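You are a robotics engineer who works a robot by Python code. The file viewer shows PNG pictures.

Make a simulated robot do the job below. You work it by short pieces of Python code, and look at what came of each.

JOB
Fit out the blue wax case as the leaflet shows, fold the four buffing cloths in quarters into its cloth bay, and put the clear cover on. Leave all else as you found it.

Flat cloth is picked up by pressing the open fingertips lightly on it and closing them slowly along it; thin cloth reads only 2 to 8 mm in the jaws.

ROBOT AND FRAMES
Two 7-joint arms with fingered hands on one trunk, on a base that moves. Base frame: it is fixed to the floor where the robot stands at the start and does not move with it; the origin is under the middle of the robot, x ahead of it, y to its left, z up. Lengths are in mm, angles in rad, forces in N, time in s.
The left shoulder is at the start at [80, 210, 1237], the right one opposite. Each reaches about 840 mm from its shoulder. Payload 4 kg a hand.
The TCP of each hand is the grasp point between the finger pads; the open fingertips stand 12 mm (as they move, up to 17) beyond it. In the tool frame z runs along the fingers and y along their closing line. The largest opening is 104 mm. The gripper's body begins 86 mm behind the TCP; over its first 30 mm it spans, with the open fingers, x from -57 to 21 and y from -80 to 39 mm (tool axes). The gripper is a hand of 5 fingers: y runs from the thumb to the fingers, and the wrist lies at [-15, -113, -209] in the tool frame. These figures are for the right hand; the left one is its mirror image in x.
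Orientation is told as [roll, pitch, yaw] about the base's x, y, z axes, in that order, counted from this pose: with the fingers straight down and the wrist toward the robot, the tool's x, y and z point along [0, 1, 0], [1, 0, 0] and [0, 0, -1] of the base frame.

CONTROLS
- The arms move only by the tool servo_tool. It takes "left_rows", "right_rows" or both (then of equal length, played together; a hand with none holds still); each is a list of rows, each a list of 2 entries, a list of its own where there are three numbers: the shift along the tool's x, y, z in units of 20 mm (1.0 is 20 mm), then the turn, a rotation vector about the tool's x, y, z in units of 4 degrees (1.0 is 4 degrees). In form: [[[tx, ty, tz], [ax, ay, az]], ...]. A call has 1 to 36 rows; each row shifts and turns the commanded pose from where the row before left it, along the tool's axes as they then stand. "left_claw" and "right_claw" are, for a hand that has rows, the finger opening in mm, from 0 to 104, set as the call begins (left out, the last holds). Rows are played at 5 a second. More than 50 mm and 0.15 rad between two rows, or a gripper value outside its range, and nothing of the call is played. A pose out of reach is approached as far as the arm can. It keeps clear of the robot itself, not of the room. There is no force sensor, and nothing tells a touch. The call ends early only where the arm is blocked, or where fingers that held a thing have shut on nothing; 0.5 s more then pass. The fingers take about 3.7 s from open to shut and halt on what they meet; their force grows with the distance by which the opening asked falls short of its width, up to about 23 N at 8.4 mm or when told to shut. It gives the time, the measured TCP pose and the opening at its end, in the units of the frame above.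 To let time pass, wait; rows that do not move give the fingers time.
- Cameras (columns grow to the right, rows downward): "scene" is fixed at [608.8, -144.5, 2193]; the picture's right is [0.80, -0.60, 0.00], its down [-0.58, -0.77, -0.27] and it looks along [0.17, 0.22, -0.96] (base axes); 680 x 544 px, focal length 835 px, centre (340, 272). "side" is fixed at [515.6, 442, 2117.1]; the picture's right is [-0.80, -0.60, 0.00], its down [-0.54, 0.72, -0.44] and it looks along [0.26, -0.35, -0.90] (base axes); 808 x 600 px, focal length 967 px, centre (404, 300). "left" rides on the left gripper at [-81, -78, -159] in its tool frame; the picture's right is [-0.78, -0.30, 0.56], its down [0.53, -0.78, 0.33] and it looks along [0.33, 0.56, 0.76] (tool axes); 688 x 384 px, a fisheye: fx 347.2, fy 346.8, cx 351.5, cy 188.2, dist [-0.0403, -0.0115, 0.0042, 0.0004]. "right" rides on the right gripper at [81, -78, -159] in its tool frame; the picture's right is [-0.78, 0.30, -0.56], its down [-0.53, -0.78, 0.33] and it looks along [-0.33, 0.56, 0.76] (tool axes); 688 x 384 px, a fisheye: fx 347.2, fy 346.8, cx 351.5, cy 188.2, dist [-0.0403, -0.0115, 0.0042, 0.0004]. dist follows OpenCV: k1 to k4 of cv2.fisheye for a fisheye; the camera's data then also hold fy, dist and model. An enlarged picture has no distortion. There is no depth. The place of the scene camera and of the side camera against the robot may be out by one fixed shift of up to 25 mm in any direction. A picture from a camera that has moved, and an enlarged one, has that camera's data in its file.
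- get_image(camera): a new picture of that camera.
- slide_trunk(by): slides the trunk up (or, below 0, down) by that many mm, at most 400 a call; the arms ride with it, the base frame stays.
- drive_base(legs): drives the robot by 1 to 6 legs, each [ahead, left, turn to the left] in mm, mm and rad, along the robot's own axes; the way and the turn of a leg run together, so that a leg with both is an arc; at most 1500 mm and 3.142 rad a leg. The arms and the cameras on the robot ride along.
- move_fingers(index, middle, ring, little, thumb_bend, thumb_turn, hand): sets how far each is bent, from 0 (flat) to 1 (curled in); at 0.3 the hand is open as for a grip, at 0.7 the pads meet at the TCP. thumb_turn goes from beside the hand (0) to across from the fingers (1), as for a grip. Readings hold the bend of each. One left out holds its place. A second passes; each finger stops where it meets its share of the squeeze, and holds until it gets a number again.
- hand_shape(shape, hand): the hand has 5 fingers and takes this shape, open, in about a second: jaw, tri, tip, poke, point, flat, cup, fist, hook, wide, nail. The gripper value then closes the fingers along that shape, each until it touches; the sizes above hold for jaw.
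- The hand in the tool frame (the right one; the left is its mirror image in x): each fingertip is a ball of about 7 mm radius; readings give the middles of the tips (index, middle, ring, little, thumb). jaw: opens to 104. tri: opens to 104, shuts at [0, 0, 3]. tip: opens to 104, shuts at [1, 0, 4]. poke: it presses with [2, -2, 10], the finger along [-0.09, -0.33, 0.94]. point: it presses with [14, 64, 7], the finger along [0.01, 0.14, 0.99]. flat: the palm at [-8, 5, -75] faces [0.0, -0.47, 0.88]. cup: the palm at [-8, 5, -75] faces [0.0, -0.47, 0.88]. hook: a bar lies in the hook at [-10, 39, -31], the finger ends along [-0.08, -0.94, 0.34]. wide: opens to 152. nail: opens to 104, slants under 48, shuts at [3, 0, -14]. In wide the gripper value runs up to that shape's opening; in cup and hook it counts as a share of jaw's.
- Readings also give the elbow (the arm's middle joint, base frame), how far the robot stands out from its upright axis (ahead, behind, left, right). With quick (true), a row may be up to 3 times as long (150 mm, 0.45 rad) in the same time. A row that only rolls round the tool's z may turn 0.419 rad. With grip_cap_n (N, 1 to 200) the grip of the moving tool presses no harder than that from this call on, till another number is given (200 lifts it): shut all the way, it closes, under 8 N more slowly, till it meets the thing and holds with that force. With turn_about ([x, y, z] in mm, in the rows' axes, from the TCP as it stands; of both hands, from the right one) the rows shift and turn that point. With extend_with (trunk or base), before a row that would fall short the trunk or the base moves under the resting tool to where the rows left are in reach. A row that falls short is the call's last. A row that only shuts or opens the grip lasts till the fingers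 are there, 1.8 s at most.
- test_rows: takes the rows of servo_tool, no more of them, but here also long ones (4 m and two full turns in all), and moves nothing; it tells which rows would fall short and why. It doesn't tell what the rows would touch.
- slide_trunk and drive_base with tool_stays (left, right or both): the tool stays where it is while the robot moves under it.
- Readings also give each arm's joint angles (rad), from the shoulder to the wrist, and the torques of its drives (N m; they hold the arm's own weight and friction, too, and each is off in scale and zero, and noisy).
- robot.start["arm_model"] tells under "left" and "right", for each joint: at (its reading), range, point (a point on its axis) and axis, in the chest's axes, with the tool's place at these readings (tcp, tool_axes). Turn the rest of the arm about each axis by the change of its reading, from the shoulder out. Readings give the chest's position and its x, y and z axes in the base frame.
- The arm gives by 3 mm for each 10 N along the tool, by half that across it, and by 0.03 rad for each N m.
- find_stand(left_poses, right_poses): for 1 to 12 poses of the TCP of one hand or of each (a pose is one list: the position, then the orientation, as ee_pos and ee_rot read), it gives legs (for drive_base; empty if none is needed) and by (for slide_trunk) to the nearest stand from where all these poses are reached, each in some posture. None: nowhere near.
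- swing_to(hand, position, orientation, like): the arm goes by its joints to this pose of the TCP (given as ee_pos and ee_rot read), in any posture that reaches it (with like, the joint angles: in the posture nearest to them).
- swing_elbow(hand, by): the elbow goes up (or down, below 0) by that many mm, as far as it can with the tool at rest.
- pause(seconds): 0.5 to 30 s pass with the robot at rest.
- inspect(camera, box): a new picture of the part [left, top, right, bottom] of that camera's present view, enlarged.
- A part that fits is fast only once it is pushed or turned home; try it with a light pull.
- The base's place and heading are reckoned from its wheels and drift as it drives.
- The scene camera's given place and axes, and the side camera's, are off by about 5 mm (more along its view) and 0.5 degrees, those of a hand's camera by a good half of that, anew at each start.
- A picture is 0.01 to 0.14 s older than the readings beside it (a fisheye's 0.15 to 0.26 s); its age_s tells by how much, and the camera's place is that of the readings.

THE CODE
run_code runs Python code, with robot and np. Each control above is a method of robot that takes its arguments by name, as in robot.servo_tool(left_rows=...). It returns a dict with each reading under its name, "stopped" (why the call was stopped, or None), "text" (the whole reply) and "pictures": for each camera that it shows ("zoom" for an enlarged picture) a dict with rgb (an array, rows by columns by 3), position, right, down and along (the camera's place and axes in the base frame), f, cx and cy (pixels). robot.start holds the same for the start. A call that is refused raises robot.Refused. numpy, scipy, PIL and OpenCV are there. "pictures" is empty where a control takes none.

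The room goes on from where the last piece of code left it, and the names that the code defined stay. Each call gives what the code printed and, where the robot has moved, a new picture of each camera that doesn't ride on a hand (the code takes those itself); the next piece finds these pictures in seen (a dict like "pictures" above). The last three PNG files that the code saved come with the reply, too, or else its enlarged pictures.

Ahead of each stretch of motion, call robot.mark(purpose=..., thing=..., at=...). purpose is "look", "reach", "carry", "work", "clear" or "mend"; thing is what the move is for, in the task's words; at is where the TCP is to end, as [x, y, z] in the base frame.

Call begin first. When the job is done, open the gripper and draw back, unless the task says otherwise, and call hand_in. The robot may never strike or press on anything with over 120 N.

Request:
begin()

```text
The code runs in /workdir/runs/start0.
t: 0.0
left_ee_pos: [448.4, 314.6, 977.1]
left_ee_rot: [0.0, 0.0, 0.0]
left_grip_width: 103.7
left_shape: jaw
left_bend: [0.3, 0.3, 0.3, 0.3, 0.3, 0.97]
left_fingertips: [[-6.5, 58.0, 2.7], [11.1, 58.6, 4.7], [27.4, 60.2, -0.1], [43.1, 57.0, -19.0], [-0.1, -59.2, 2.4]]
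left_joint angles: [0.401, 0.382, 0.049, 2.026, 0.255, -1.805, -0.314]
left_joint torques: [0.08, 8.87, 0.11, 4.74, 0.37, 0.75, 0.12]
left_elbow: [166.0, 246.0, 951.0]
right_ee_pos: [467.2, -158.2, 1030.5]
right_ee_rot: [0.0, 0.002, 0.0]
right_grip_width: 103.7
right_shape: jaw
right_bend: [0.3, 0.3, 0.3, 0.3, 0.3, 0.97]
right_fingertips: [[6.3, 58.2, 3.3], [-10.8, 59.4, 4.7], [-27.4, 59.2, 0.3], [-42.7, 57.6, -18.8], [-0.3, -58.8, 1.7]]
right_joint angles: [0.805, 1.079, -1.223, 2.063, 0.681, -1.716, 0.897]
right_joint torques: [-0.69, 12.3, 4.2, 3.05, -0.36, 0.42, 0.07]
right_elbow: [248.0, -411.0, 1089.0]
trunk travel left (down, up): [-612.0, 228.0]
robot x, y, heading: [1.9, 0.2, 0.002]
stands out: [540.0, 270.0, 380.0, 480.0]
chest position: [2.8, -0.1, 1236.7]
chest axes: [[1.0, 0.0, -0.0023], [0.0, 1.0, 0.0001], [0.0023, -0.0001, 1.0]]
at 0 s; pictures: scene, side
```

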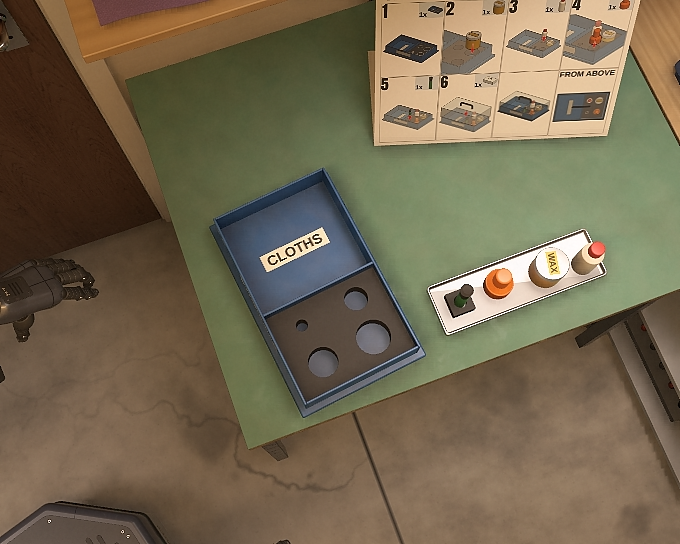

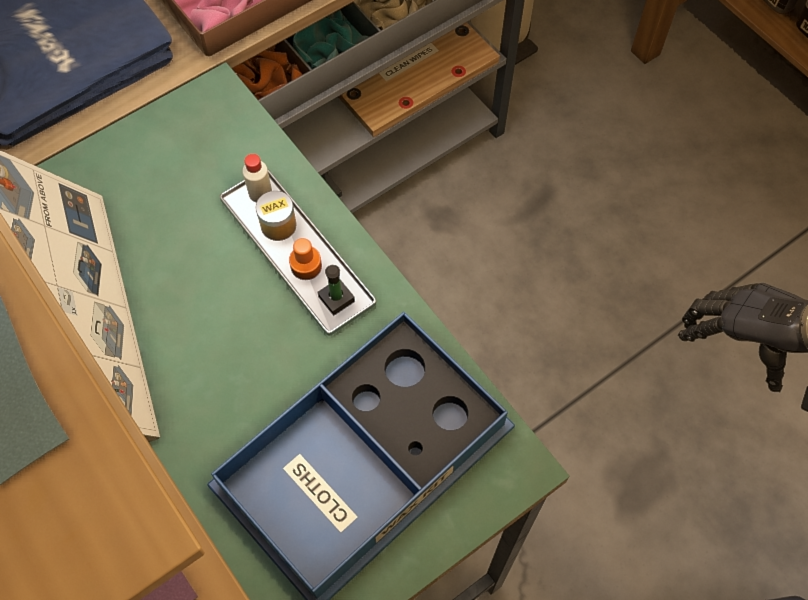

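```python
from PIL import Image
import cv2, json
def save(p,name):
    Image.fromarray(p['rgb']).save(name)
print(robot.start.keys())
print(robot.start['arm_model'])
r=robot.inspect(camera='scene',box=[365,0,645,150]); save(r['pictures']['zoom'],'leaf.png'); print(r['text'])
r=robot.get_image(camera='left'); save(r['pictures']['left'],'l.png'); L0=r['pictures']['left']
r=robot.get_image(camera='right'); save(r['pictures']['right'],'r.png'); R0=r['pictures']['right']
print({k:v for k,v in R0.items() if k!='rgb'})
```

```text
dict_keys(['stopped', 'text', 't', 'left_ee_pos', 'left_ee_rot', 'left_grip_width', 'left_shape', 'left_bend', 'left_fingertips', 'left_joint angles', 'left_joint torques', 'left_elbow', 'right_ee_pos', 'right_ee_rot', 'right_grip_width', 'right_shape', 'right_bend', 'right_fingertips', 'right_joint angles', 'right_joint torques', 'right_elbow', 'trunk travel left (down, up)', 'robot x, y, heading', 'stands out', 'chest position', 'chest axes', 'pictures', 'arm_model'])
{'left': {'at': [0.4009, 0.38275, 0.04904, 2.02563, 0.25569, -1.80467, -0.31468], 'range': [[-1.8675, 1.8675], [-1.15192, 2.16421], [-2.56563, 2.56563], [0.03491, 2.56563], [-2.86234, 2.86234], [-2.00713, 2.00713], [-3.00197, 3.00197]], 'point': [[77.0, 210.1, 70.3], [77.2, 210.1, 0.3], [108.3, 223.2, -83.2], [164.3, 245.6, -285.3], [208.0, 268.4, -200.5], [329.7, 329.9, -48.8], [372.0, 329.8, -104.5]], 'axis': [[-0.0023, 0.0001, 1.0], [0.3902, -0.9207, 0.001], [-0.3459, -0.1456, 0.9269], [0.4316, -0.9019, 0.0194], [-0.5964, -0.3014, -0.7439], [0.2465, -0.9508, 0.1876], [-0.6049, 0.0004, 0.7963]], 'slides': [False, False, False, False, False, False, False], 'tcp': [443.9, 314.8, -257.5], 'tool_axes': [[0.0, 1.0, -0.0005], [1.0, 0.0, 0.0038], [0.0038, -0.0005, -1.0]]}, 'right': {'at':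 [0.8039, 1.07844, -1.22365, 2.0635, 0.6805, -1.71618, 0.89692], 'range': [[-1.8675, 1.8675], [-1.15192, 2.16421], [-2.56563, 2.56563], [0.03491, 2.56563], [-2.86234, 2.86234], [-2.00713, 2.00713], [-3.00197, 3.00197]], 'point': [[77.0, -209.9, 70.3], [77.2, -209.9, 0.3], [132.3, -267.0, -42.1], [245.2, -411.0, -147.1], [265.8, -330.7, -94.8], [348.3, -173.0, 4.9], [390.6, -173.0, -50.8]], 'axis': [[0.0023, -0.0001, -1.0], [-0.72, -0.6939, -0.0016], [0.6126, -0.6345, -0.4713], [0.0617, -0.5561, 0.8288], [0.4045, 0.7731, 0.4886], [0.622, -0.6242, 0.4727], [0.6048, -0.0005, -0.7964]], 'slides': [False, False, False, False, False, False, False], 'tcp': [462.5, -158.1, -203.9], 'tool_axes': [[0.0004, 1.0, -0.0003], [1.0, -0.0004, 0.0037], [0.0037, -0.0003, -1.0]]}}
2.43 times; it has an f, cx and cy of its own
{'position': array([ 389.5,  -76.7, 1189.9]), 'right': array([ 0.2962, -0.7758,  0.557 ]), 'down': array([-0.778 , -0.5343, -0.3306]), 'along': array([ 0.5541, -0.3354, -0.7619]), 'f': 347.2, 'cx': 351.5, 'cy': 188.2, 'fy': 346.8, 'dist': array([-0.0403, -0.0115,  0.0042,  0.0004]), 'model': 'fisheye', 'age_s': 0.232}
at 0 s; pictures: leaf.png, l.png, r.png
```

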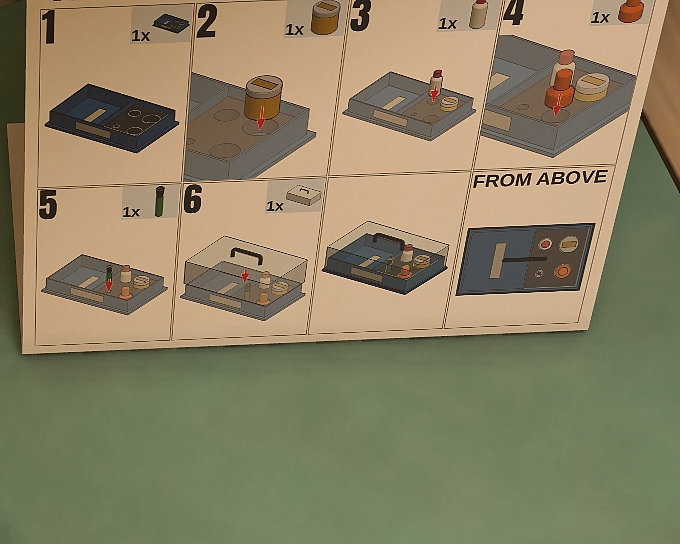

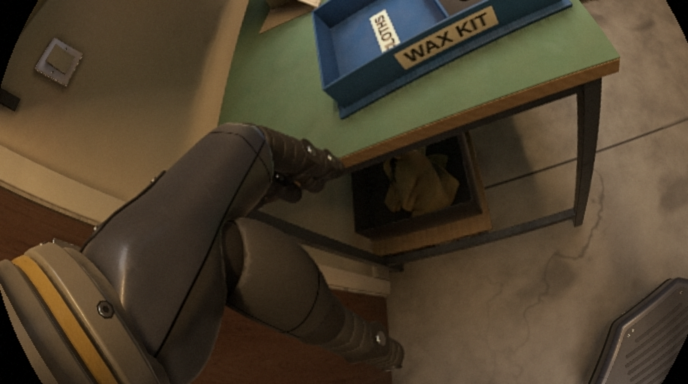

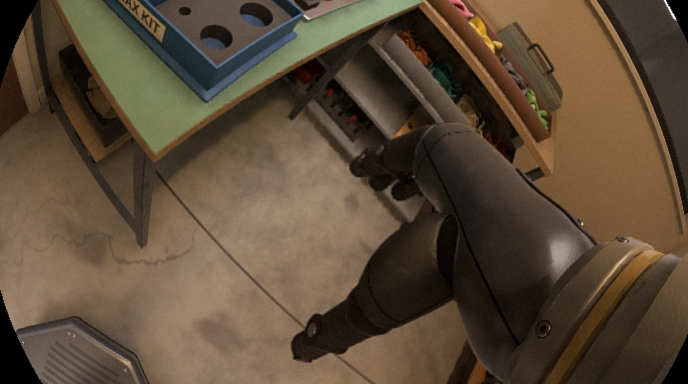

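```python
def zoom(cam,box,name):
    r=robot.inspect(camera=cam,box=box); p=r['pictures']['zoom']; save(p,name); return p
z=zoom('scene',[372,0,502,104],'a.png')
z=zoom('scene',[500,0,630,104],'b.png')
z=zoom('scene',[490,60,620,150],'c.png')
```

```text
at 0 s; pictures: a.png, b.png, c.png
```

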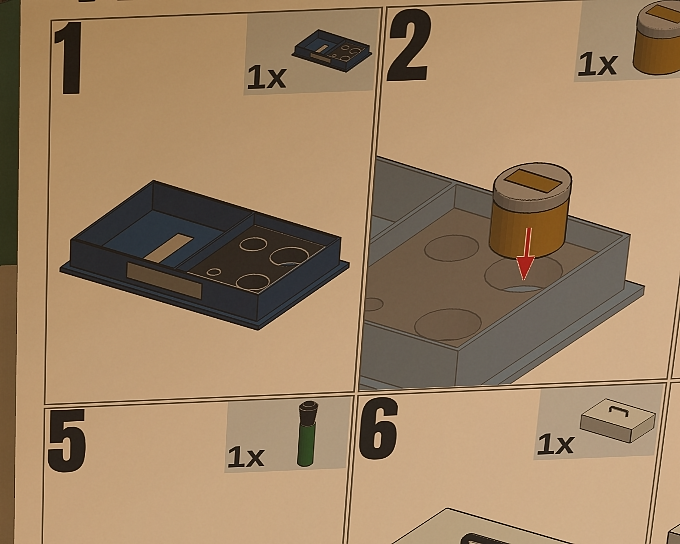

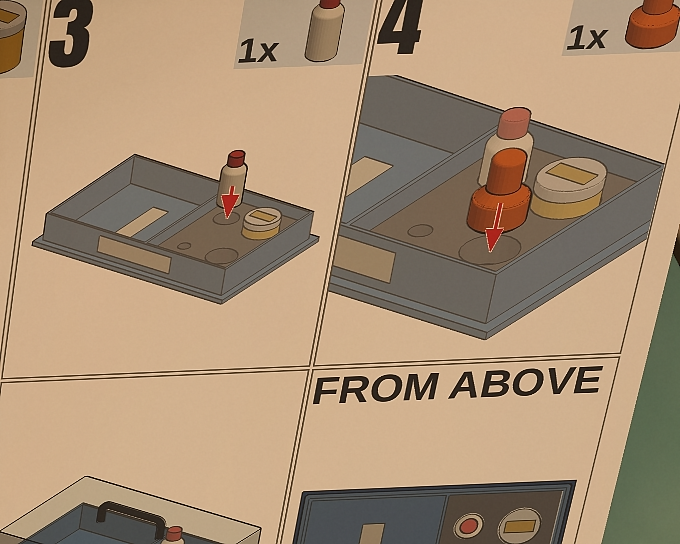

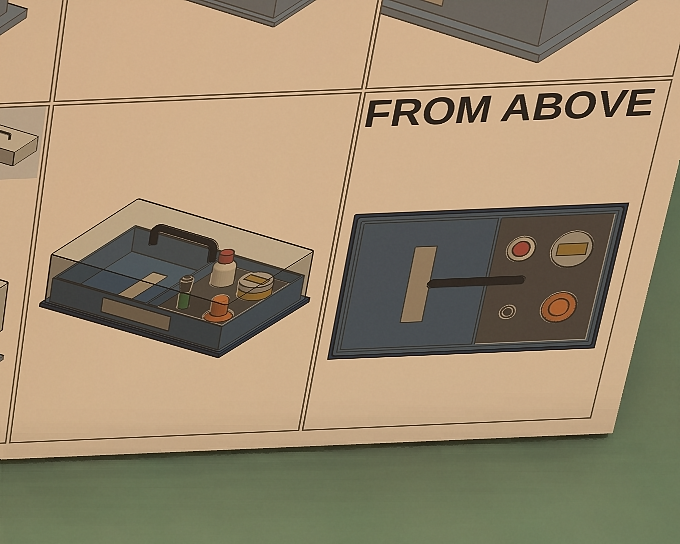

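```python
z=zoom('side',[0,280,400,600],'a.png')
z=zoom('side',[150,0,550,220],'b.png')
z=zoom('right',[380,0,600,200],'c.png')
```

```text
at 0 s; pictures: a.png, b.png, c.png
```

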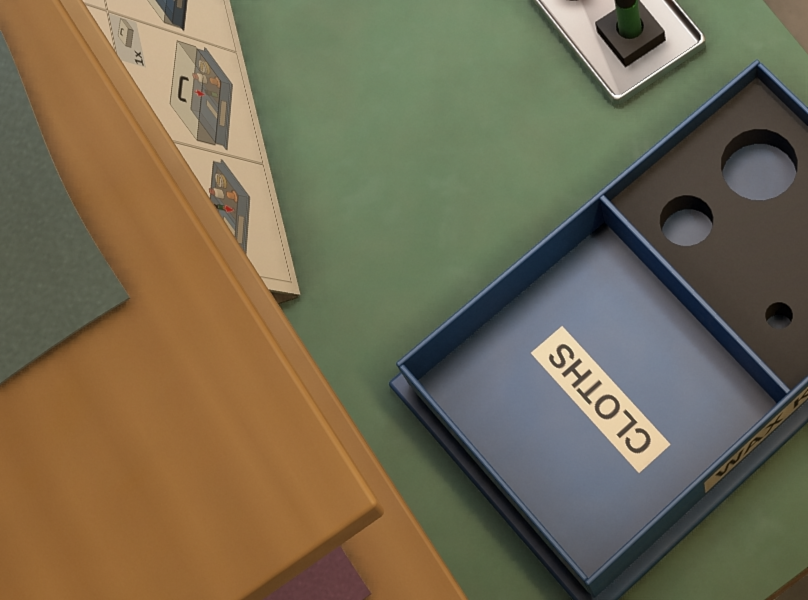

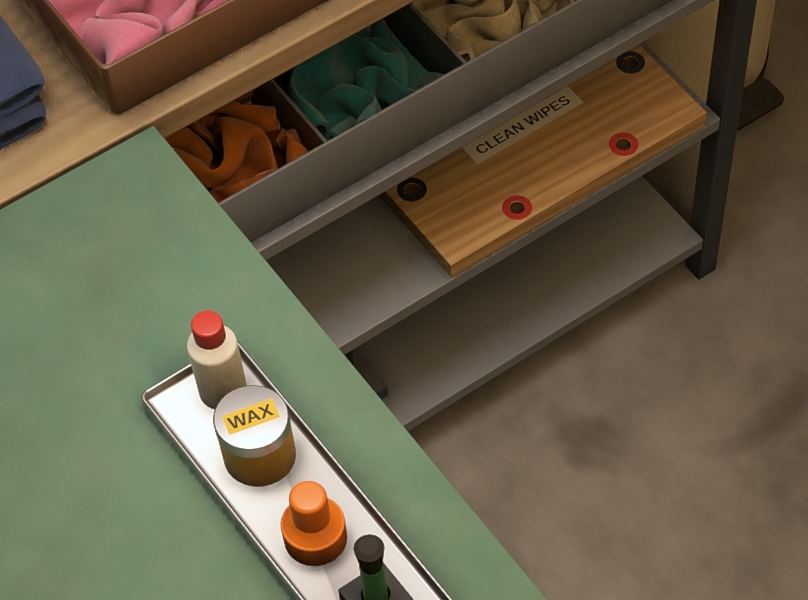

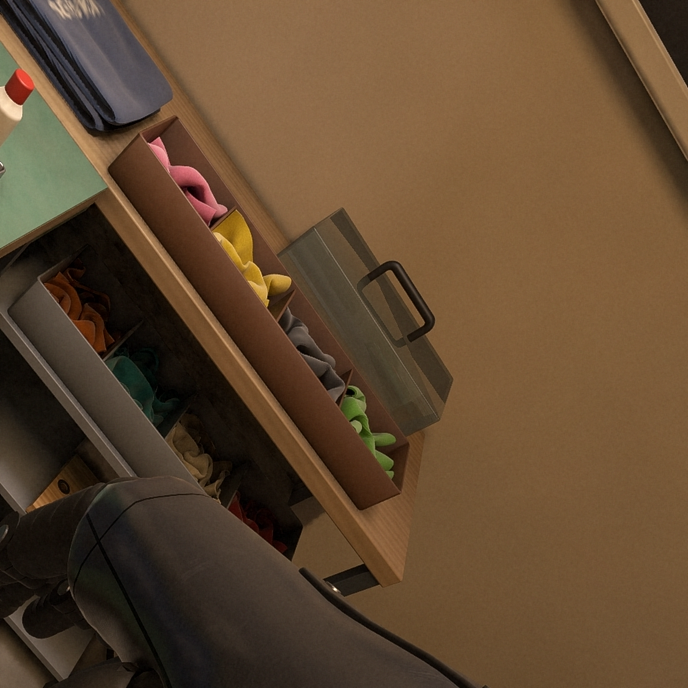

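```python
z=zoom('right',[400,0,560,180],'a.png')
z=zoom('scene',[0,0,300,240],'b.png')
z=zoom('left',[300,110,540,290],'c.png')
```

```text
at 0 s; pictures: a.png, b.png, c.png
```

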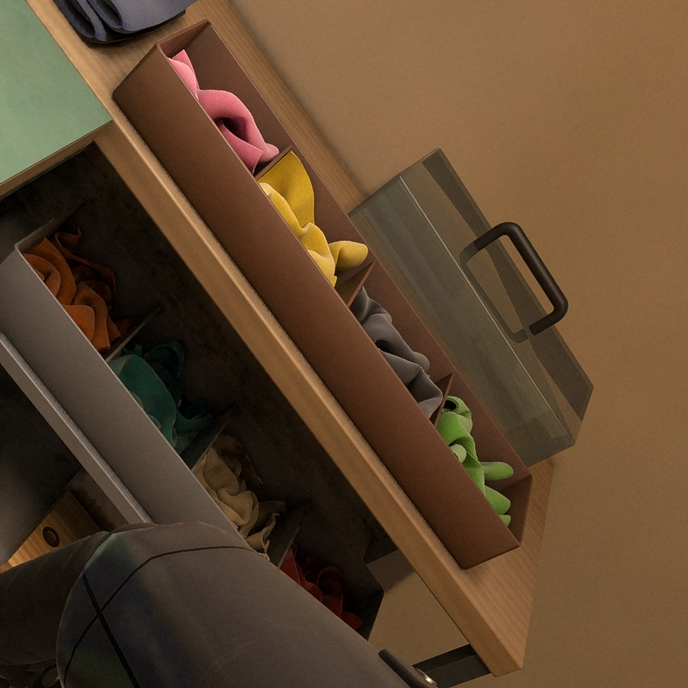

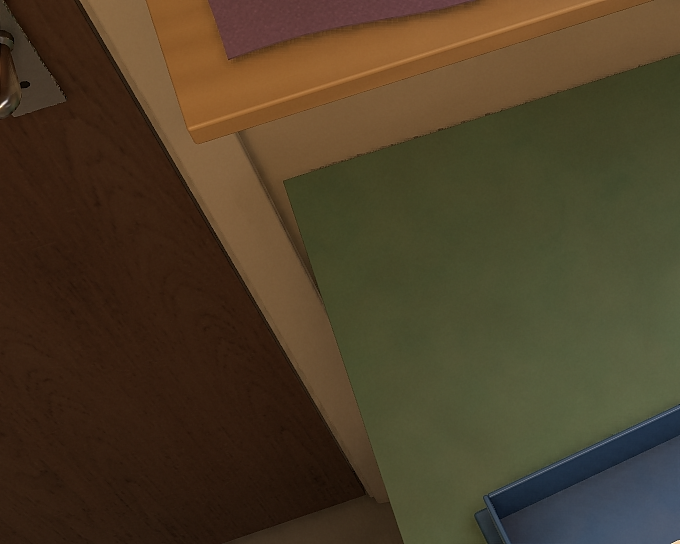

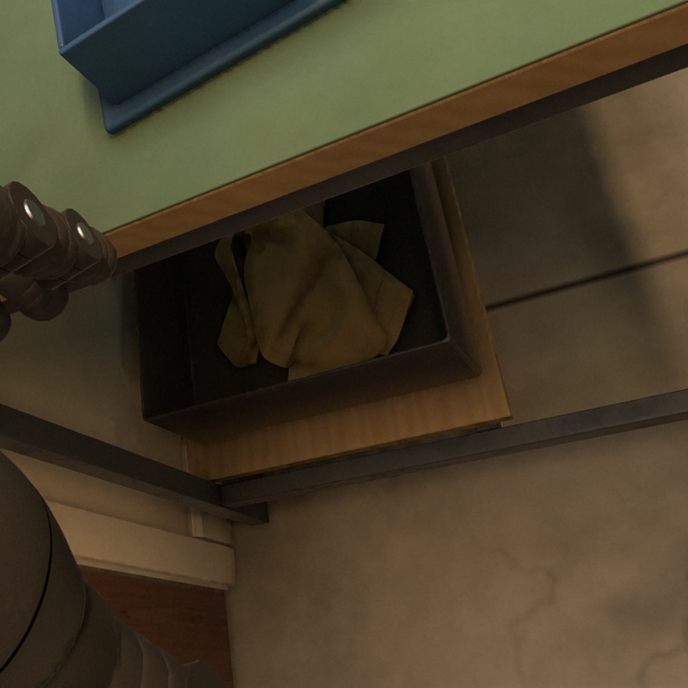

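```python
z=zoom('side',[0,0,300,220],'a.png')
z=zoom('side',[560,0,808,185],'b.png')
z=zoom('scene',[530,250,680,544],'c.png')
```

```text
at 0 s; pictures: a.png, b.png, c.png
```

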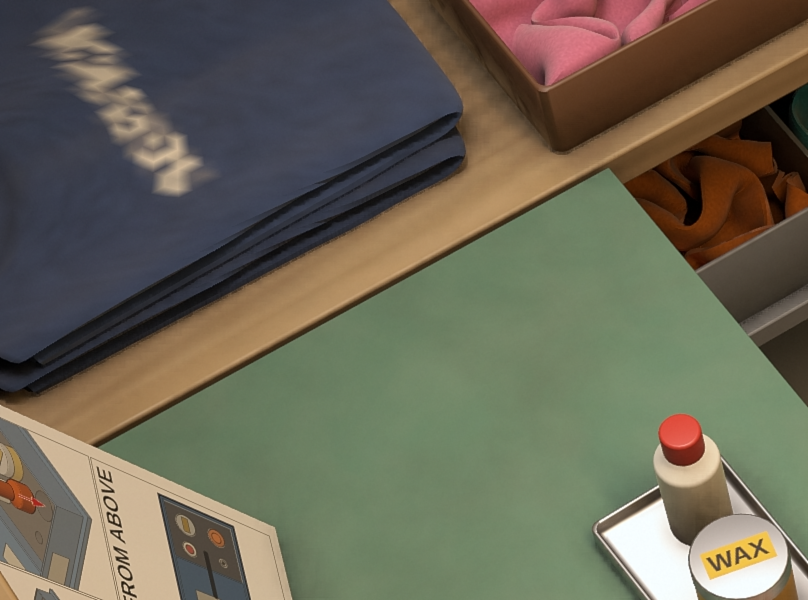

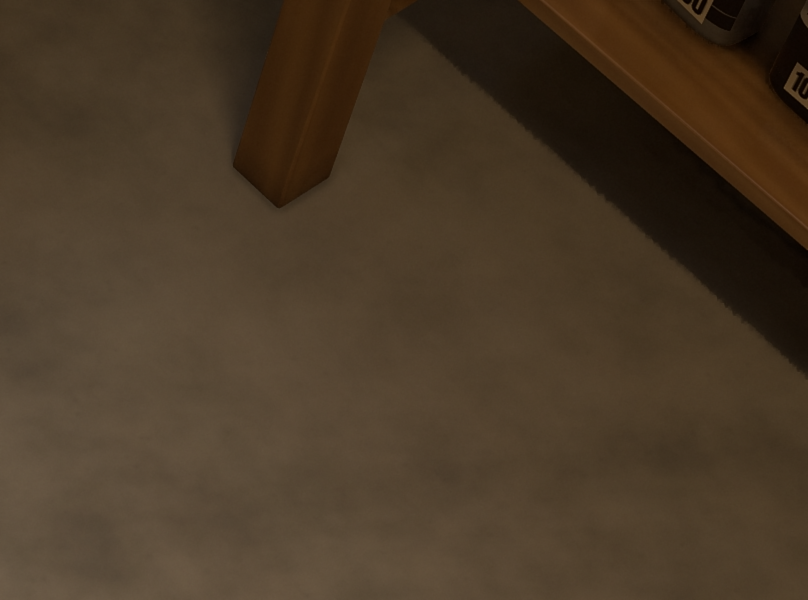

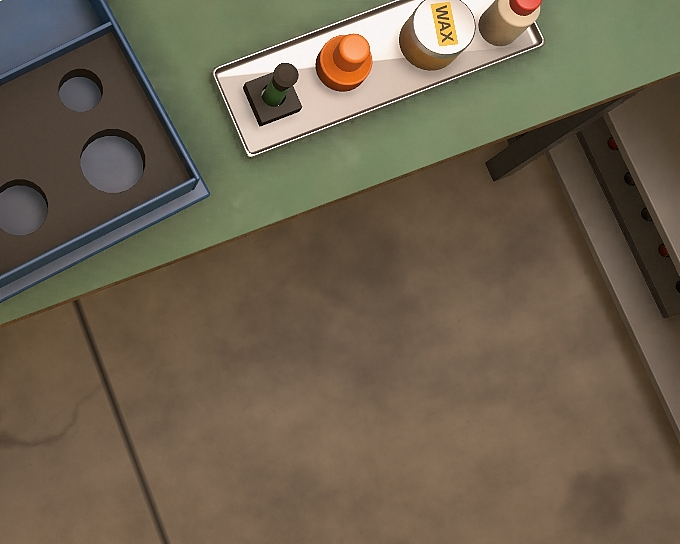

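```python
from scipy.spatial.transform import Rotation as Rot
np.set_printoptions(precision=1,suppress=True,linewidth=160)
def ray(p,u,v):
    x=(u-p['cx'])/p['f']; y=(v-p['cy'])/p.get('fy',p['f'])
    if p.get('model')=='fisheye':
        td=np.hypot(x,y); k=p['dist']; th=td
        for _ in range(20):
            f=th*(1+k[0]*th**2+k[1]*th**4+k[2]*th**6+k[3]*th**8)-td
            df=1+3*k[0]*th**2+5*k[1]*th**4+7*k[2]*th**6+9*k[3]*th**8
            th-=f/df
        s=np.sin(th)/td if td>1e-9 else 1
        d=x*s*np.array(p['right'])+y*s*np.array(p['down'])+np.cos(th)*np.array(p['along'])
    else:
        d=x*np.array(p['right'])+y*np.array(p['down'])+np.array(p['along'])
    return np.array(p['position'],float), d/np.linalg.norm(d)
def proj(p,X):
    X=np.atleast_2d(np.array(X,float))-np.array(p['position'])
    x=X@np.array(p['right']); y=X@np.array(p['down']); z=X@np.array(p['along'])
    if p.get('model')=='fisheye':
        r=np.hypot(x,y); th=np.arctan2(r,z); k=p['dist']
        td=th*(1+k[0]*th**2+k[1]*th**4+k[2]*th**6+k[3]*th**8)
        s=td/np.maximum(r,1e-9)
        o=np.stack([p['cx']+p['f']*x*s,p['cy']+p.get('fy',p['f'])*y*s],1)
    else:
        o=np.stack([p['cx']+p['f']*x/z,p['cy']+p.get('fy',p['f'])*y/z],1)
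    return o if len(o)>1 else o[0]
def onz(p,u,v,z):
    o,d=ray(p,u,v); return o+d*(z-o[2])/d[2]
def tri(*obs):
    A=np.zeros((3,3)); b=np.zeros(3); rs=[]
    for p,u,v in obs:
        o,d=ray(p,u,v); M=np.eye(3)-np.outer(d,d); A+=M; b+=M@o; rs.append((o,M))
    X=np.linalg.solve(A,b)
    return X, np.array([np.linalg.norm(M@(X-o)) for o,M in rs])
S=robot.get_image(camera='scene')['pictures']['scene']; D=robot.get_image(camera='side')['pictures']['side']
print({k:v for k,v in S.items() if k!='rgb'});print({k:v for k,v in D.items() if k!='rgb'})
for n,a,b in [('table corner',(248,449),(568,478)),('case far-left rim',(213,218),(313,591)),('case far right rim',(324,169),(213,474)),('case near right rim',(419,346),(404,314)),('near left rim',(304,405),(507,413)),('bottle top',(597,249),(252,161)),('wax',(553,263),(274,207)),('orange top',(504,276),(303,246)),('pen top',(467,290),(332,270)),('leaflet corner',(375,145),(159,437)),('shelf corner',(86,62),(250,600))]:
    print(n,tri((S,*a),(D,*b)))
print('tc',tri((S,248,449),(D,568,478),(L0,619,60),(R0,155,155)),tri((L0,619,60),(R0,155,155)))
```

```text
{'position': array([ 608.8, -144.5, 2193. ]), 'right': array([ 0.8, -0.6,  0. ]), 'down': array([-0.6, -0.8, -0.3]), 'along': array([ 0.2,  0.2, -1. ]), 'f': 835.1, 'cx': 340.0, 'cy': 272.0, 'age_s': 0.027}
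{'position': array([ 515.6,  442. , 2117.1]), 'right': array([-0.8, -0.6,  0. ]), 'down': array([-0.5,  0.7, -0.4]), 'along': array([ 0.3, -0.4, -0.9]), 'f': 967.4, 'cx': 404.0, 'cy': 300.0, 'age_s': 0.034}
table corner (array([550.9,  18.9, 836.9]), array([2.3, 2.3]))
case far-left rim (array([722.6, 345.7, 908. ]), array([1.8, 1.8]))
case far right rim (array([920.1, 308.1, 899.4]), array([1.4, 1.4]))
case near right rim (array([858.8, -21.9, 899.1]), array([1.2, 1.2]))
near left rim (array([661.1,  13.3, 900. ]), array([2.4, 2.4]))
bottle top (array([1173.4,  -73.9,  936.6]), array([2.2, 2.2]))
wax (array([1115.5,  -46.8,  901.2]), array([1.1, 1.1]))
orange top (array([1034.5,  -16.8,  913.1]), array([1.2, 1.2]))
pen top (array([966.6,  -1.7, 938.5]), array([2., 2.]))
leaflet corner (array([1030.2,  307.7,  849.7]), array([1.4, 1.4]))
shelf corner (array([ 677.8,  414.7, 1355.6]), array([3.6, 3.6]))
tc (array([549.1,  11.4, 805.1]), array([11. ,  5.6,  2.8,  7.5])) (array([550.7,   5.3, 797.5]), array([0.2, 0.2]))
at 0 s; pictures: none, as the robot has not moved
```

```python
for n,p,uv in [('front edge',S,(680,290)),('front edge',S,(460,371)),('far-left',S,(126,80)),('back edge',S,(365,7)),('right edge',S,(632,58)),('right edge',S,(680,168)),('near-right corner',D,(226,63)),('right edge',D,(40,163))]:
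    print(n,onz(p,*uv,838))
for n,p,uv in [('floor table leg',S,(283,458)),('leg r',S,(580,345)),('bench leg',D,(497,136)),('other bench leg',D,(646,63)),('door bottom',S,(165,218)),('door bottom',S,(0,268)),('base',S,(50,502))]:
    print(n,onz(p,*uv,0))
z=zoom('side',[130,520,260,600],'a.png')
z=zoom('scene',[60,0,300,100],'b.png')
z=zoom('left',[200,0,400,120],'c.png')
```

```text
front edge [1277.5 -206.7  838. ]
front edge [896.8 -89.2 838. ]
far-left [752.7 683.8 838. ]
back edge [1188.5  542.1  838. ]
right edge [1510.7  164.2  838. ]
right edge [1430.5  -46.   838. ]
near-right corner [1394.4 -240.9  838. ]
right edge [1498.1   86.3  838. ]
floor table leg [569.9  46.3   0. ]
leg r [1373.8 -194.5    0. ]
bench leg [1228.3 -932.6    0. ]
other bench leg [ 1034.9 -1382.9     0. ]
door bottom [693.7 772.1   0. ]
door bottom [253.4 924.6   0. ]
base [ 35.9 315.1   0. ]
at 0 s; pictures: a.png, b.png, c.png
```

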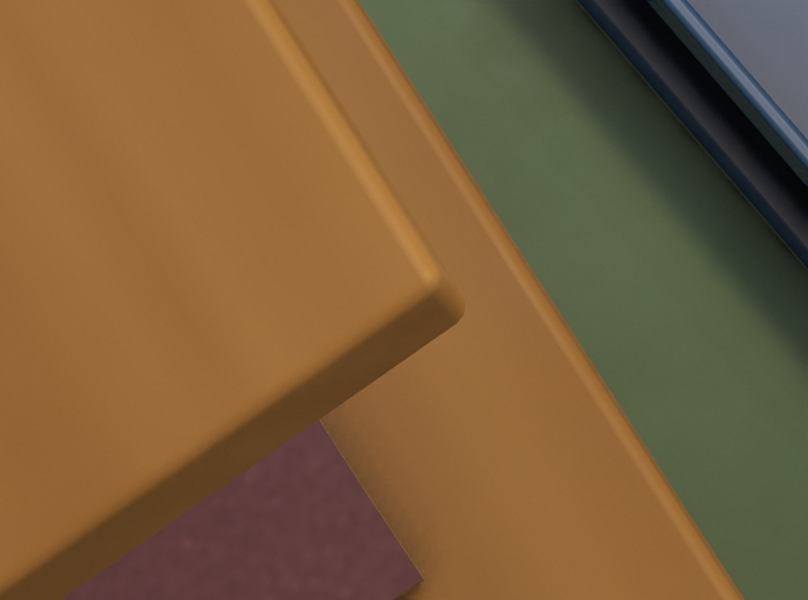

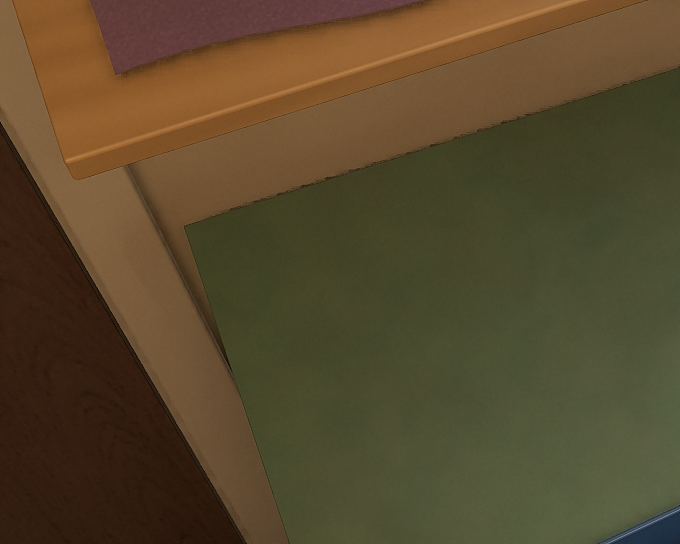

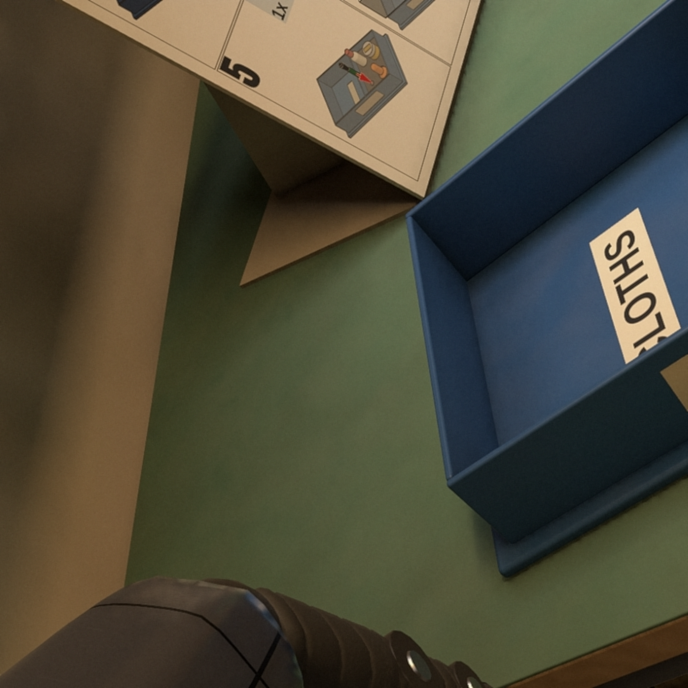

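```python
R0m=np.array([[0,1,0],[1,0,0],[0,0,-1.]]).T
def e2R(e): return Rot.from_euler('xyz',e).as_matrix()@R0m
def R2e(R): return Rot.from_matrix(R@R0m.T).as_euler('xyz')
ST={k:v for k,v in robot.start.items()}
def upd(r):
    for k,v in r.items():
        if k not in('pictures','text'): ST[k]=v
    return r
def pose(h): return np.array(ST[h+'_ee_pos'],float), e2R(ST[h+'_ee_rot'])
def rows_from(P0,R0_,seq):
    rows=[];P=P0;R=R0_
    for Pn,Rn in seq:
        t=R.T@(Pn-P); a=Rot.from_matrix(R.T@Rn).as_rotvec()
        rows.append([list(map(float,t/20)),list(map(float,np.degrees(a)/4))]); P,R=Pn,Rn
    return rows
def seg(P0,R0_,P1,R1,v=40,w=0.12,n=None,ease=True):
    rv=Rot.from_matrix(R0_.T@R1).as_rotvec()
    if n is None:
        n=max(1,int(np.ceil(max(np.linalg.norm(P1-P0)/v,np.linalg.norm(rv)/w))))
    return [(P0+(P1-P0)*s,R0_@Rot.from_rotvec(rv*s).as_matrix()) for s in np.arange(1,n+1)/n]
def longrow(h,P1,R1,start=None):
    P,R=start if start else pose(h)
    return rows_from(P,R,[(np.array(P1,float),R1)])
CAM={'right':dict(p=np.array([81,-78,-159.]),right=np.array([-0.78,0.30,-0.56]),down=np.array([-0.53,-0.78,0.33]),along=np.array([-0.33,0.56,0.76])),
     'left':dict(p=np.array([-81,-78,-159.]),right=np.array([-0.78,-0.30,0.56]),down=np.array([0.53,-0.78,0.33]),along=np.array([0.33,0.56,0.76]))}
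for h,p in(('left',L0),('right',R0)):
    P,R=pose(h); CAM[h]=dict(p=R.T@(p['position']-P),right=R.T@p['right'],down=R.T@p['down'],along=R.T@p['along'])
def camat(h,P,R):
    c=CAM[h]; d=dict(R0); d.pop('rgb'); d.update(position=P+R@c['p'],right=R@c['right'],down=R@c['down'],along=R@c['along']); return d
zs=robot.inspect(camera='side',box=[130,520,260,600])['pictures']['zoom']; zc=robot.inspect(camera='scene',box=[60,0,300,100])['pictures']['zoom']
print('purple corner',tri((zs,423,580),(zc,114,74)))
np.set_printoptions(precision=2,suppress=True)
for h,P,e in [('left',[430,250,1250],[0,-1.0,0.0]),('right',[400,-300,1250],[0,-1.0,-0.5]),('right',[300,-400,1250],[0,-0.9,-0.9])]:
    c=camat(h,np.array(P),e2R(e)); print(h,c['position'],c['along'],c['right'])
    print(robot.test_rows(**{h+'_rows':longrow(h,P,e2R(e))})['text'])
```

```text
purple corner (array([ 711.7,  437. , 1363.8]), array([0.9, 0.9]))
left [ 254.75  168.9  1270.42] [0.94 0.33 0.05] [ 0.31 -0.78 -0.55]
left hand would fall short: row 1 (row 1: the arm would meet the robot's body; short by 66.0 mm and 0.227 rad; the last pose is in reach with the trunk moved by -50.0 mm; with extend_with the robot looks for a place from which the rows are in reach)
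left fingertips at the last pose, as now bent (base frame): [[463.0, 244.0, 1298.0], [464.0, 261.0, 1298.0], [461.0, 278.0, 1301.0], [444.0, 293.0, 1309.0], [399.0, 250.0, 1200.0]]
right [ 284.48 -144.02 1270.39] [ 0.66 -0.75  0.06] [-0.64 -0.53  0.55]
right hand would fall short: row 1 (row 1: the arm would meet the robot's body; short by 108.0 mm and 0.454 rad; the last pose is in reach with the trunk moved by -100.0 mm; with extend_with the robot looks for a place from which the rows are in reach)
right fingertips at the last pose, as now bent (base frame): [[431.0, -311.0, 1298.0], [424.0, -326.0, 1298.0], [413.0, -340.0, 1300.0], [391.0, -345.0, 1309.0], [372.0, -285.0, 1200.0]]
right [ 256.15 -213.64 1287.87] [ 0.32 -0.95 -0.04] [-0.77 -0.28  0.58]
right hand would fall short: row 1 (row 1: the arm would meet the robot's body; short by 203.0 mm and 0.698 rad; the last pose is in reach with the trunk moved by -150.0 mm; with extend_with the robot looks for a place from which the rows are in reach)
right fingertips at the last pose, as now bent (base frame): [[327.0, -426.0, 1294.0], [314.0, -438.0, 1294.0], [299.0, -446.0, 1297.0], [277.0, -443.0, 1307.0], [277.0, -372.0, 1203.0]]
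at 0 s; pictures: scene, side, 022_zoom.png, 023_zoom.png
```

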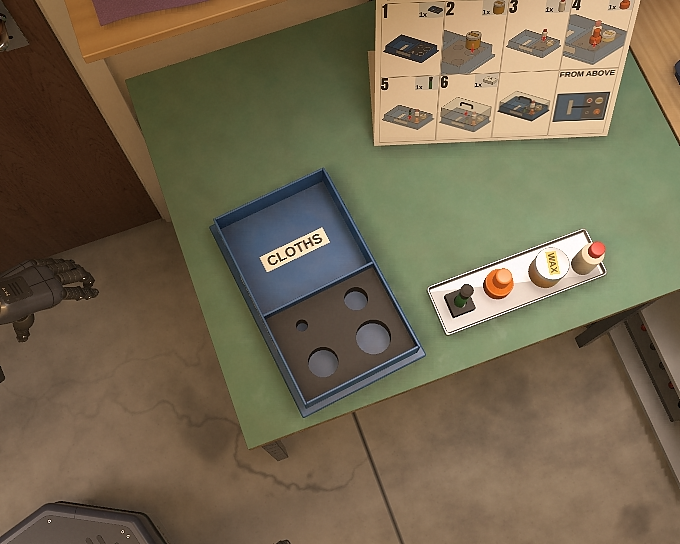

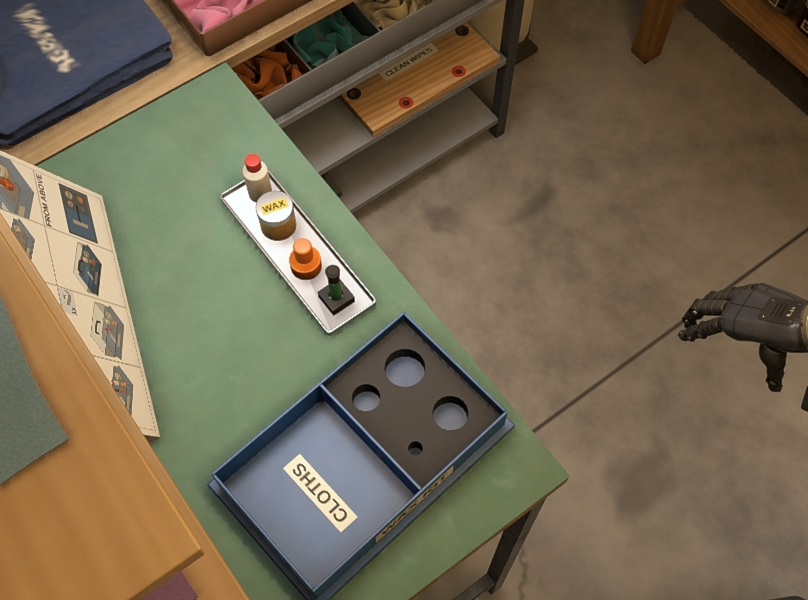

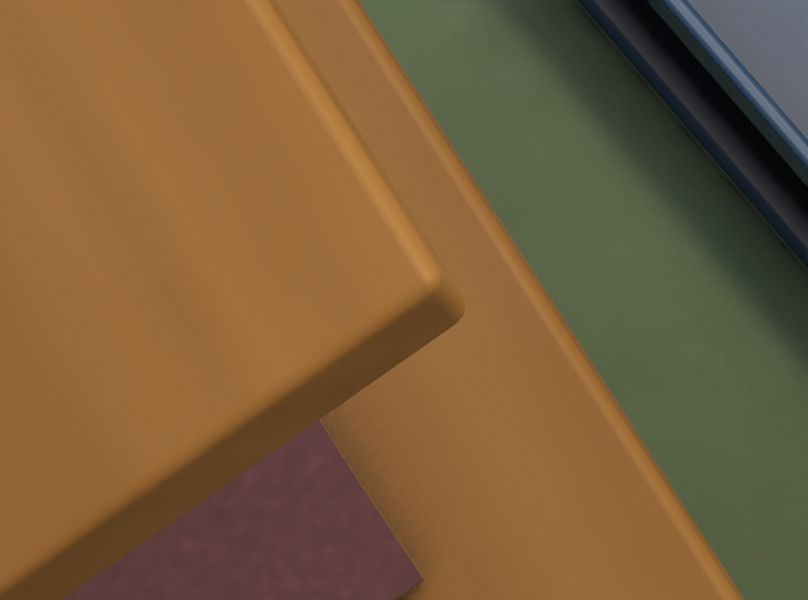

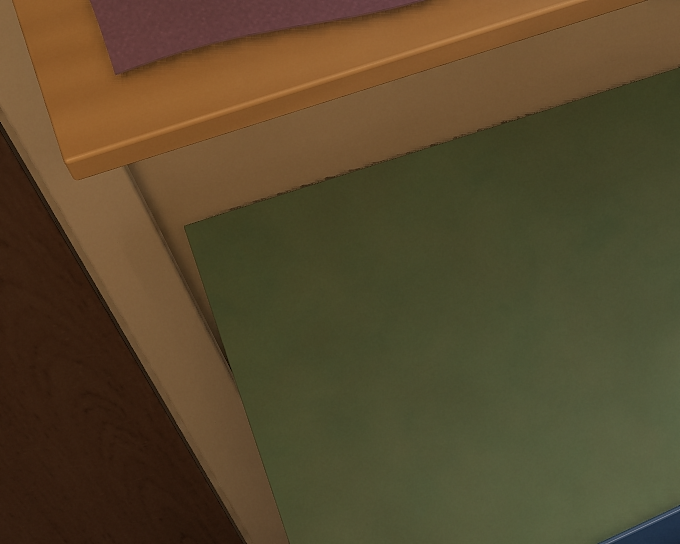

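```python
for h,P,e in [('left',[540,250,1300],[0,-0.8,0.0]),('left',[540,250,1400],[0,-0.8,0.0]),('right',[560,-400,1300],[0,-0.7,-0.5]),('right',[500,-500,1350],[0,-0.7,-0.7]),('right',[450,-550,1350],[0,-0.7,-0.9])]:
    c=camat(h,np.array(P),e2R(e)); print(h,c['position'],c['along'],c['right'])
    print(robot.test_rows(**{h+'_rows':longrow(h,P,e2R(e))})['text'])
```

```text
left [ 372.3   168.9  1354.83] [ 0.93  0.33 -0.13] [ 0.19 -0.78 -0.6 ]
every row is in reach
left fingertips at the last pose, as now bent (base frame): [[581.0, 244.0, 1340.0], [583.0, 261.0, 1340.0], [581.0, 278.0, 1344.0], [565.0, 293.0, 1355.0], [499.0, 250.0, 1257.0]]
left [ 372.3   168.9  1454.83] [ 0.93  0.33 -0.13] [ 0.19 -0.78 -0.6 ]
every row is in reach
left fingertips at the last pose, as now bent (base frame): [[581.0, 244.0, 1440.0], [583.0, 261.0, 1440.0], [581.0, 278.0, 1444.0], [565.0, 293.0, 1455.0], [499.0, 250.0, 1357.0]]
right [ 456.68 -250.69 1371.54] [ 0.64 -0.73 -0.22] [-0.49 -0.62  0.62]
every row is in reach
right fingertips at the last pose, as now bent (base frame): [[602.0, -417.0, 1336.0], [595.0, -432.0, 1336.0], [584.0, -446.0, 1339.0], [565.0, -453.0, 1352.0], [520.0, -379.0, 1261.0]]
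right [ 428.4  -333.13 1421.54] [ 0.48 -0.85 -0.22] [-0.6  -0.51  0.62]
every row is in reach
right fingertips at the last pose, as now bent (base frame): [[537.0, -525.0, 1386.0], [527.0, -539.0, 1386.0], [514.0, -550.0, 1389.0], [494.0, -553.0, 1402.0], [465.0, -472.0, 1311.0]]
right [ 412.98 -372.24 1421.54] [ 0.31 -0.93 -0.22] [-0.69 -0.38  0.62]
every row is in reach
right fingertips at the last pose, as now bent (base frame): [[481.0, -582.0, 1386.0], [469.0, -594.0, 1386.0], [454.0, -603.0, 1389.0], [434.0, -601.0, 1402.0], [421.0, -516.0, 1311.0]]
at 0 s; pictures: scene, side
```

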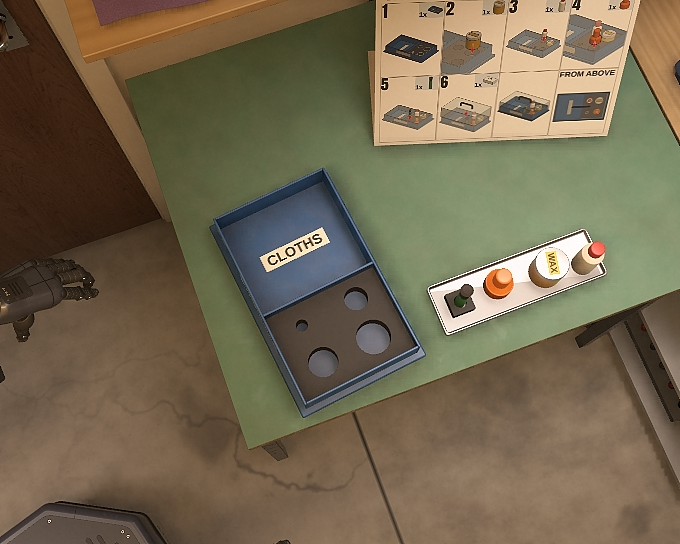

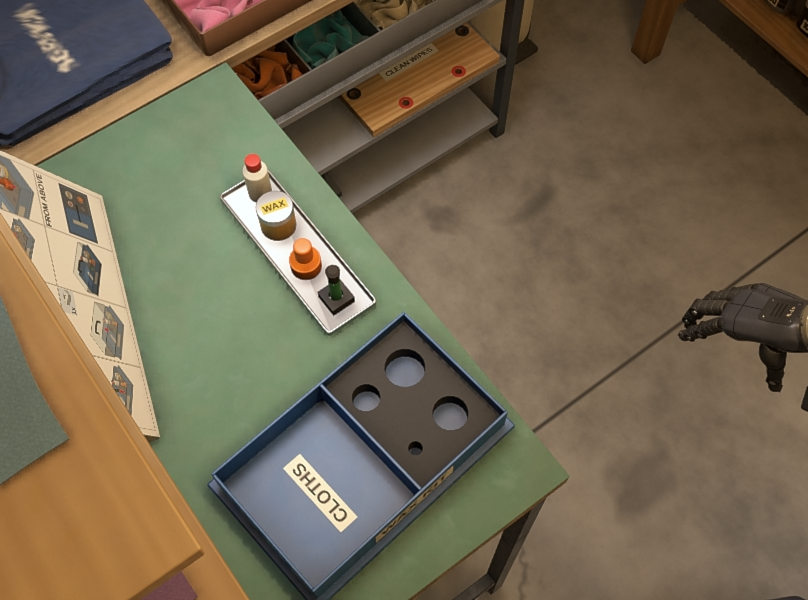

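```python
def brief(r,hs=('left','right')):
    print('t',r.get('t'),'stopped:',r.get('stopped'))
    for h in hs: print(' ',h,np.array(r[h+'_ee_pos']),np.array(r[h+'_ee_rot']).round(3).tolist(),'grip',r[h+'_grip_width'])
def play(L=None,Rr=None,lc=None,rc=None,quiet=False,**kw):
    # L, Rr: lists of (P,R) absolute poses
    n=max(len(L or []),len(Rr or [])); a={}
    rows={}
    for h,s in(('left',L),('right',Rr)):
        if s:
            s=list(s)+[s[-1]]*(n-len(s)); rows[h]=rows_from(*CMD[h],s)
            if h=='left': L=s
            else: Rr=s
    i=0
    while i<n:
        a={h+'_rows':rows[h][i:i+36] for h in rows}
        if i==0:
            if lc is not None: a['left_claw']=lc
            if rc is not None: a['right_claw']=rc
        r=upd(robot.servo_tool(**a,**kw)); i+=36
        if r['stopped']:
            print(r['text'][:600])
            for h in rows: CMD[h]=pose(h)
            break
    else:
        if L: CMD['left']=L[-1]
        if Rr: CMD['right']=Rr[-1]
    if not quiet: brief(r,tuple(rows))
    return r
CMD={h:pose(h) for h in('left','right')}
robot.mark(purpose='look',thing='buffing cloths',at=[540,250,1400])
L=seg(*CMD['left'],np.array([540,250,1400.]),e2R([0,-0.55,0]),n=13)
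Rr=seg(*CMD['right'],np.array([450,-550,1350.]),e2R([0,-0.55,-0.9]),n=13)
r=play(L,Rr)
print(r['text'])
def pic(cam,name=None):
    r=upd(robot.get_image(camera=cam)); p=r['pictures'][cam]
    if name: save(p,name)
    return p
L1=pic('left','l.png');R1=pic('right','r.png')
```

```text
t 3.9 stopped: None
  left [ 539.2  250.3 1400. ] [0.002, -0.55, 0.0] grip 103.7
  right [ 448.5 -549.1 1350.6] [0.002, -0.55, -0.895] grip 103.7
t: 3.9
left_ee_pos: [539.2, 250.3, 1400.0]
left_ee_rot: [0.002, -0.55, 0.0]
left_grip_width: 103.7
left_shape: jaw
left_bend: [0.3, 0.3, 0.3, 0.3, 0.3, 0.97]
left_fingertips: [[-6.5, 58.0, 2.7], [11.1, 58.6, 4.7], [27.4, 60.2, -0.1], [43.1, 57.0, -19.0], [-0.1, -59.2, 2.4]]
left_joint angles: [0.707, 1.705, -0.445, 1.63, 0.857, -1.761, 0.468]
left_joint torques: [0.02, 12.43, 3.0, 0.07, -0.49, 1.06, 0.12]
left_elbow: [302.0, 411.0, 1258.0]
right_ee_pos: [448.5, -549.1, 1350.6]
right_ee_rot: [0.002, -0.55, -0.895]
right_grip_width: 103.7
right_shape: jaw
right_bend: [0.3, 0.3, 0.3, 0.3, 0.3, 0.97]
right_fingertips: [[6.3, 58.2, 3.3], [-10.8, 59.4, 4.7], [-27.4, 59.2, 0.3], [-42.7, 57.6, -18.8], [-0.3, -58.8, 1.7]]
right_joint angles: [1.438, 1.745, -0.796, 1.663, 0.768, -1.641, 0.806]
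right_joint torques: [-0.61, 16.15, 4.36, -0.32, -0.56, 0.66, 0.1]
right_elbow: [105.0, -507.0, 1274.0]
left joints allow a turn about the tool's z of: [1.222, -0.524]
right joints allow a turn about the tool's z of: [0.349, -1.396]
trunk travel left (down, up): [-612.0, 228.0]
robot x, y, heading: [1.9, 0.2, 0.002]
stands out: [600.0, 270.0, 490.0, 620.0]
chest position: [2.6, -0.6, 1236.0]
chest axes: [[1.0, 0.0, -0.0021], [0.0, 1.0, 0.0004], [0.0021, -0.0004, 1.0]]
at 4 s; pictures: scene, side, l.png, r.png
```

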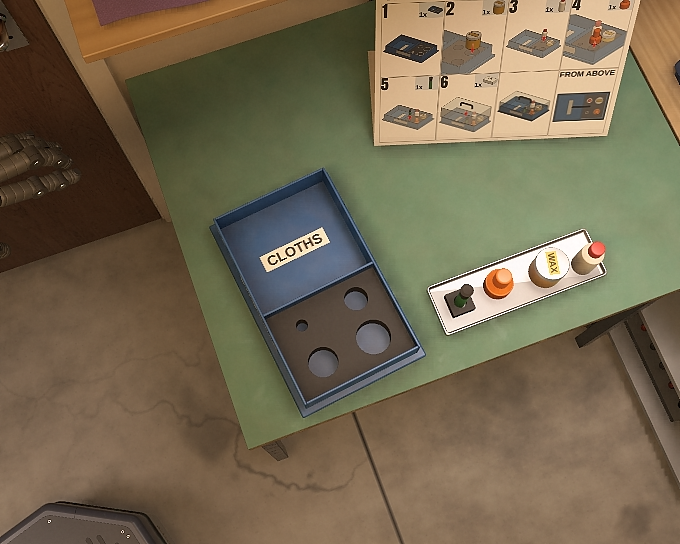

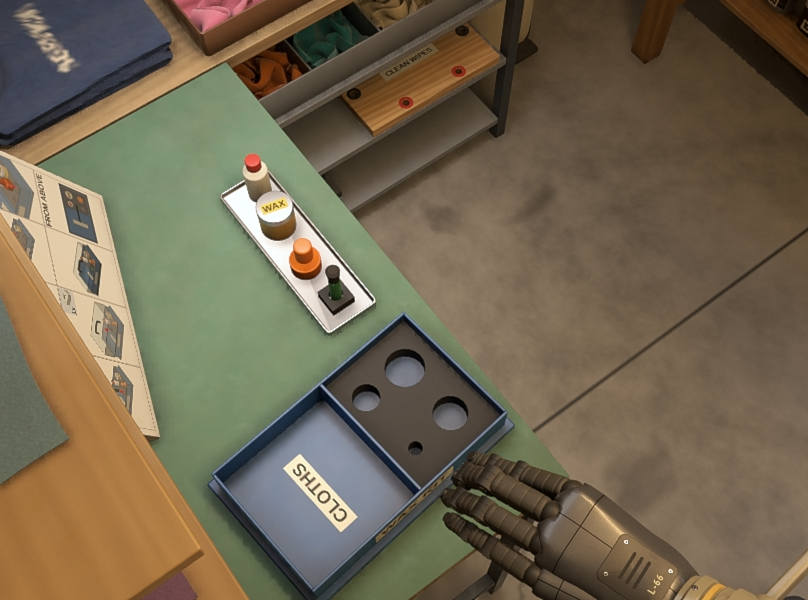

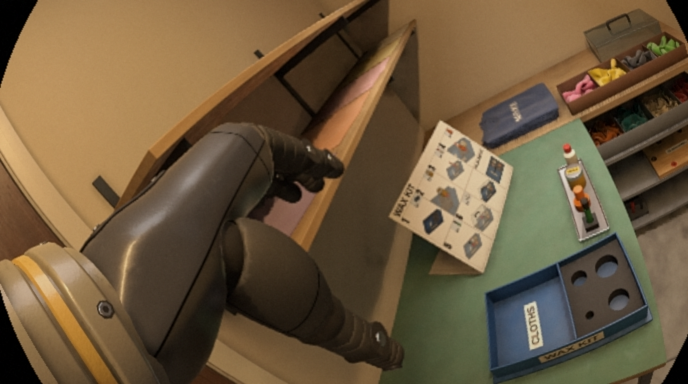

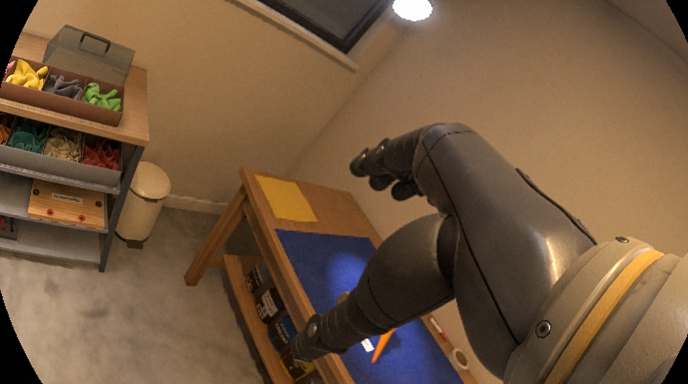

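```python
z=zoom('left',[260,0,440,250],'a.png')
z=zoom('left',[380,110,530,280],'b.png')
z=zoom('right',[200,150,480,384],'c.png')
```

```text
at 4 s; pictures: a.png, b.png, c.png
```

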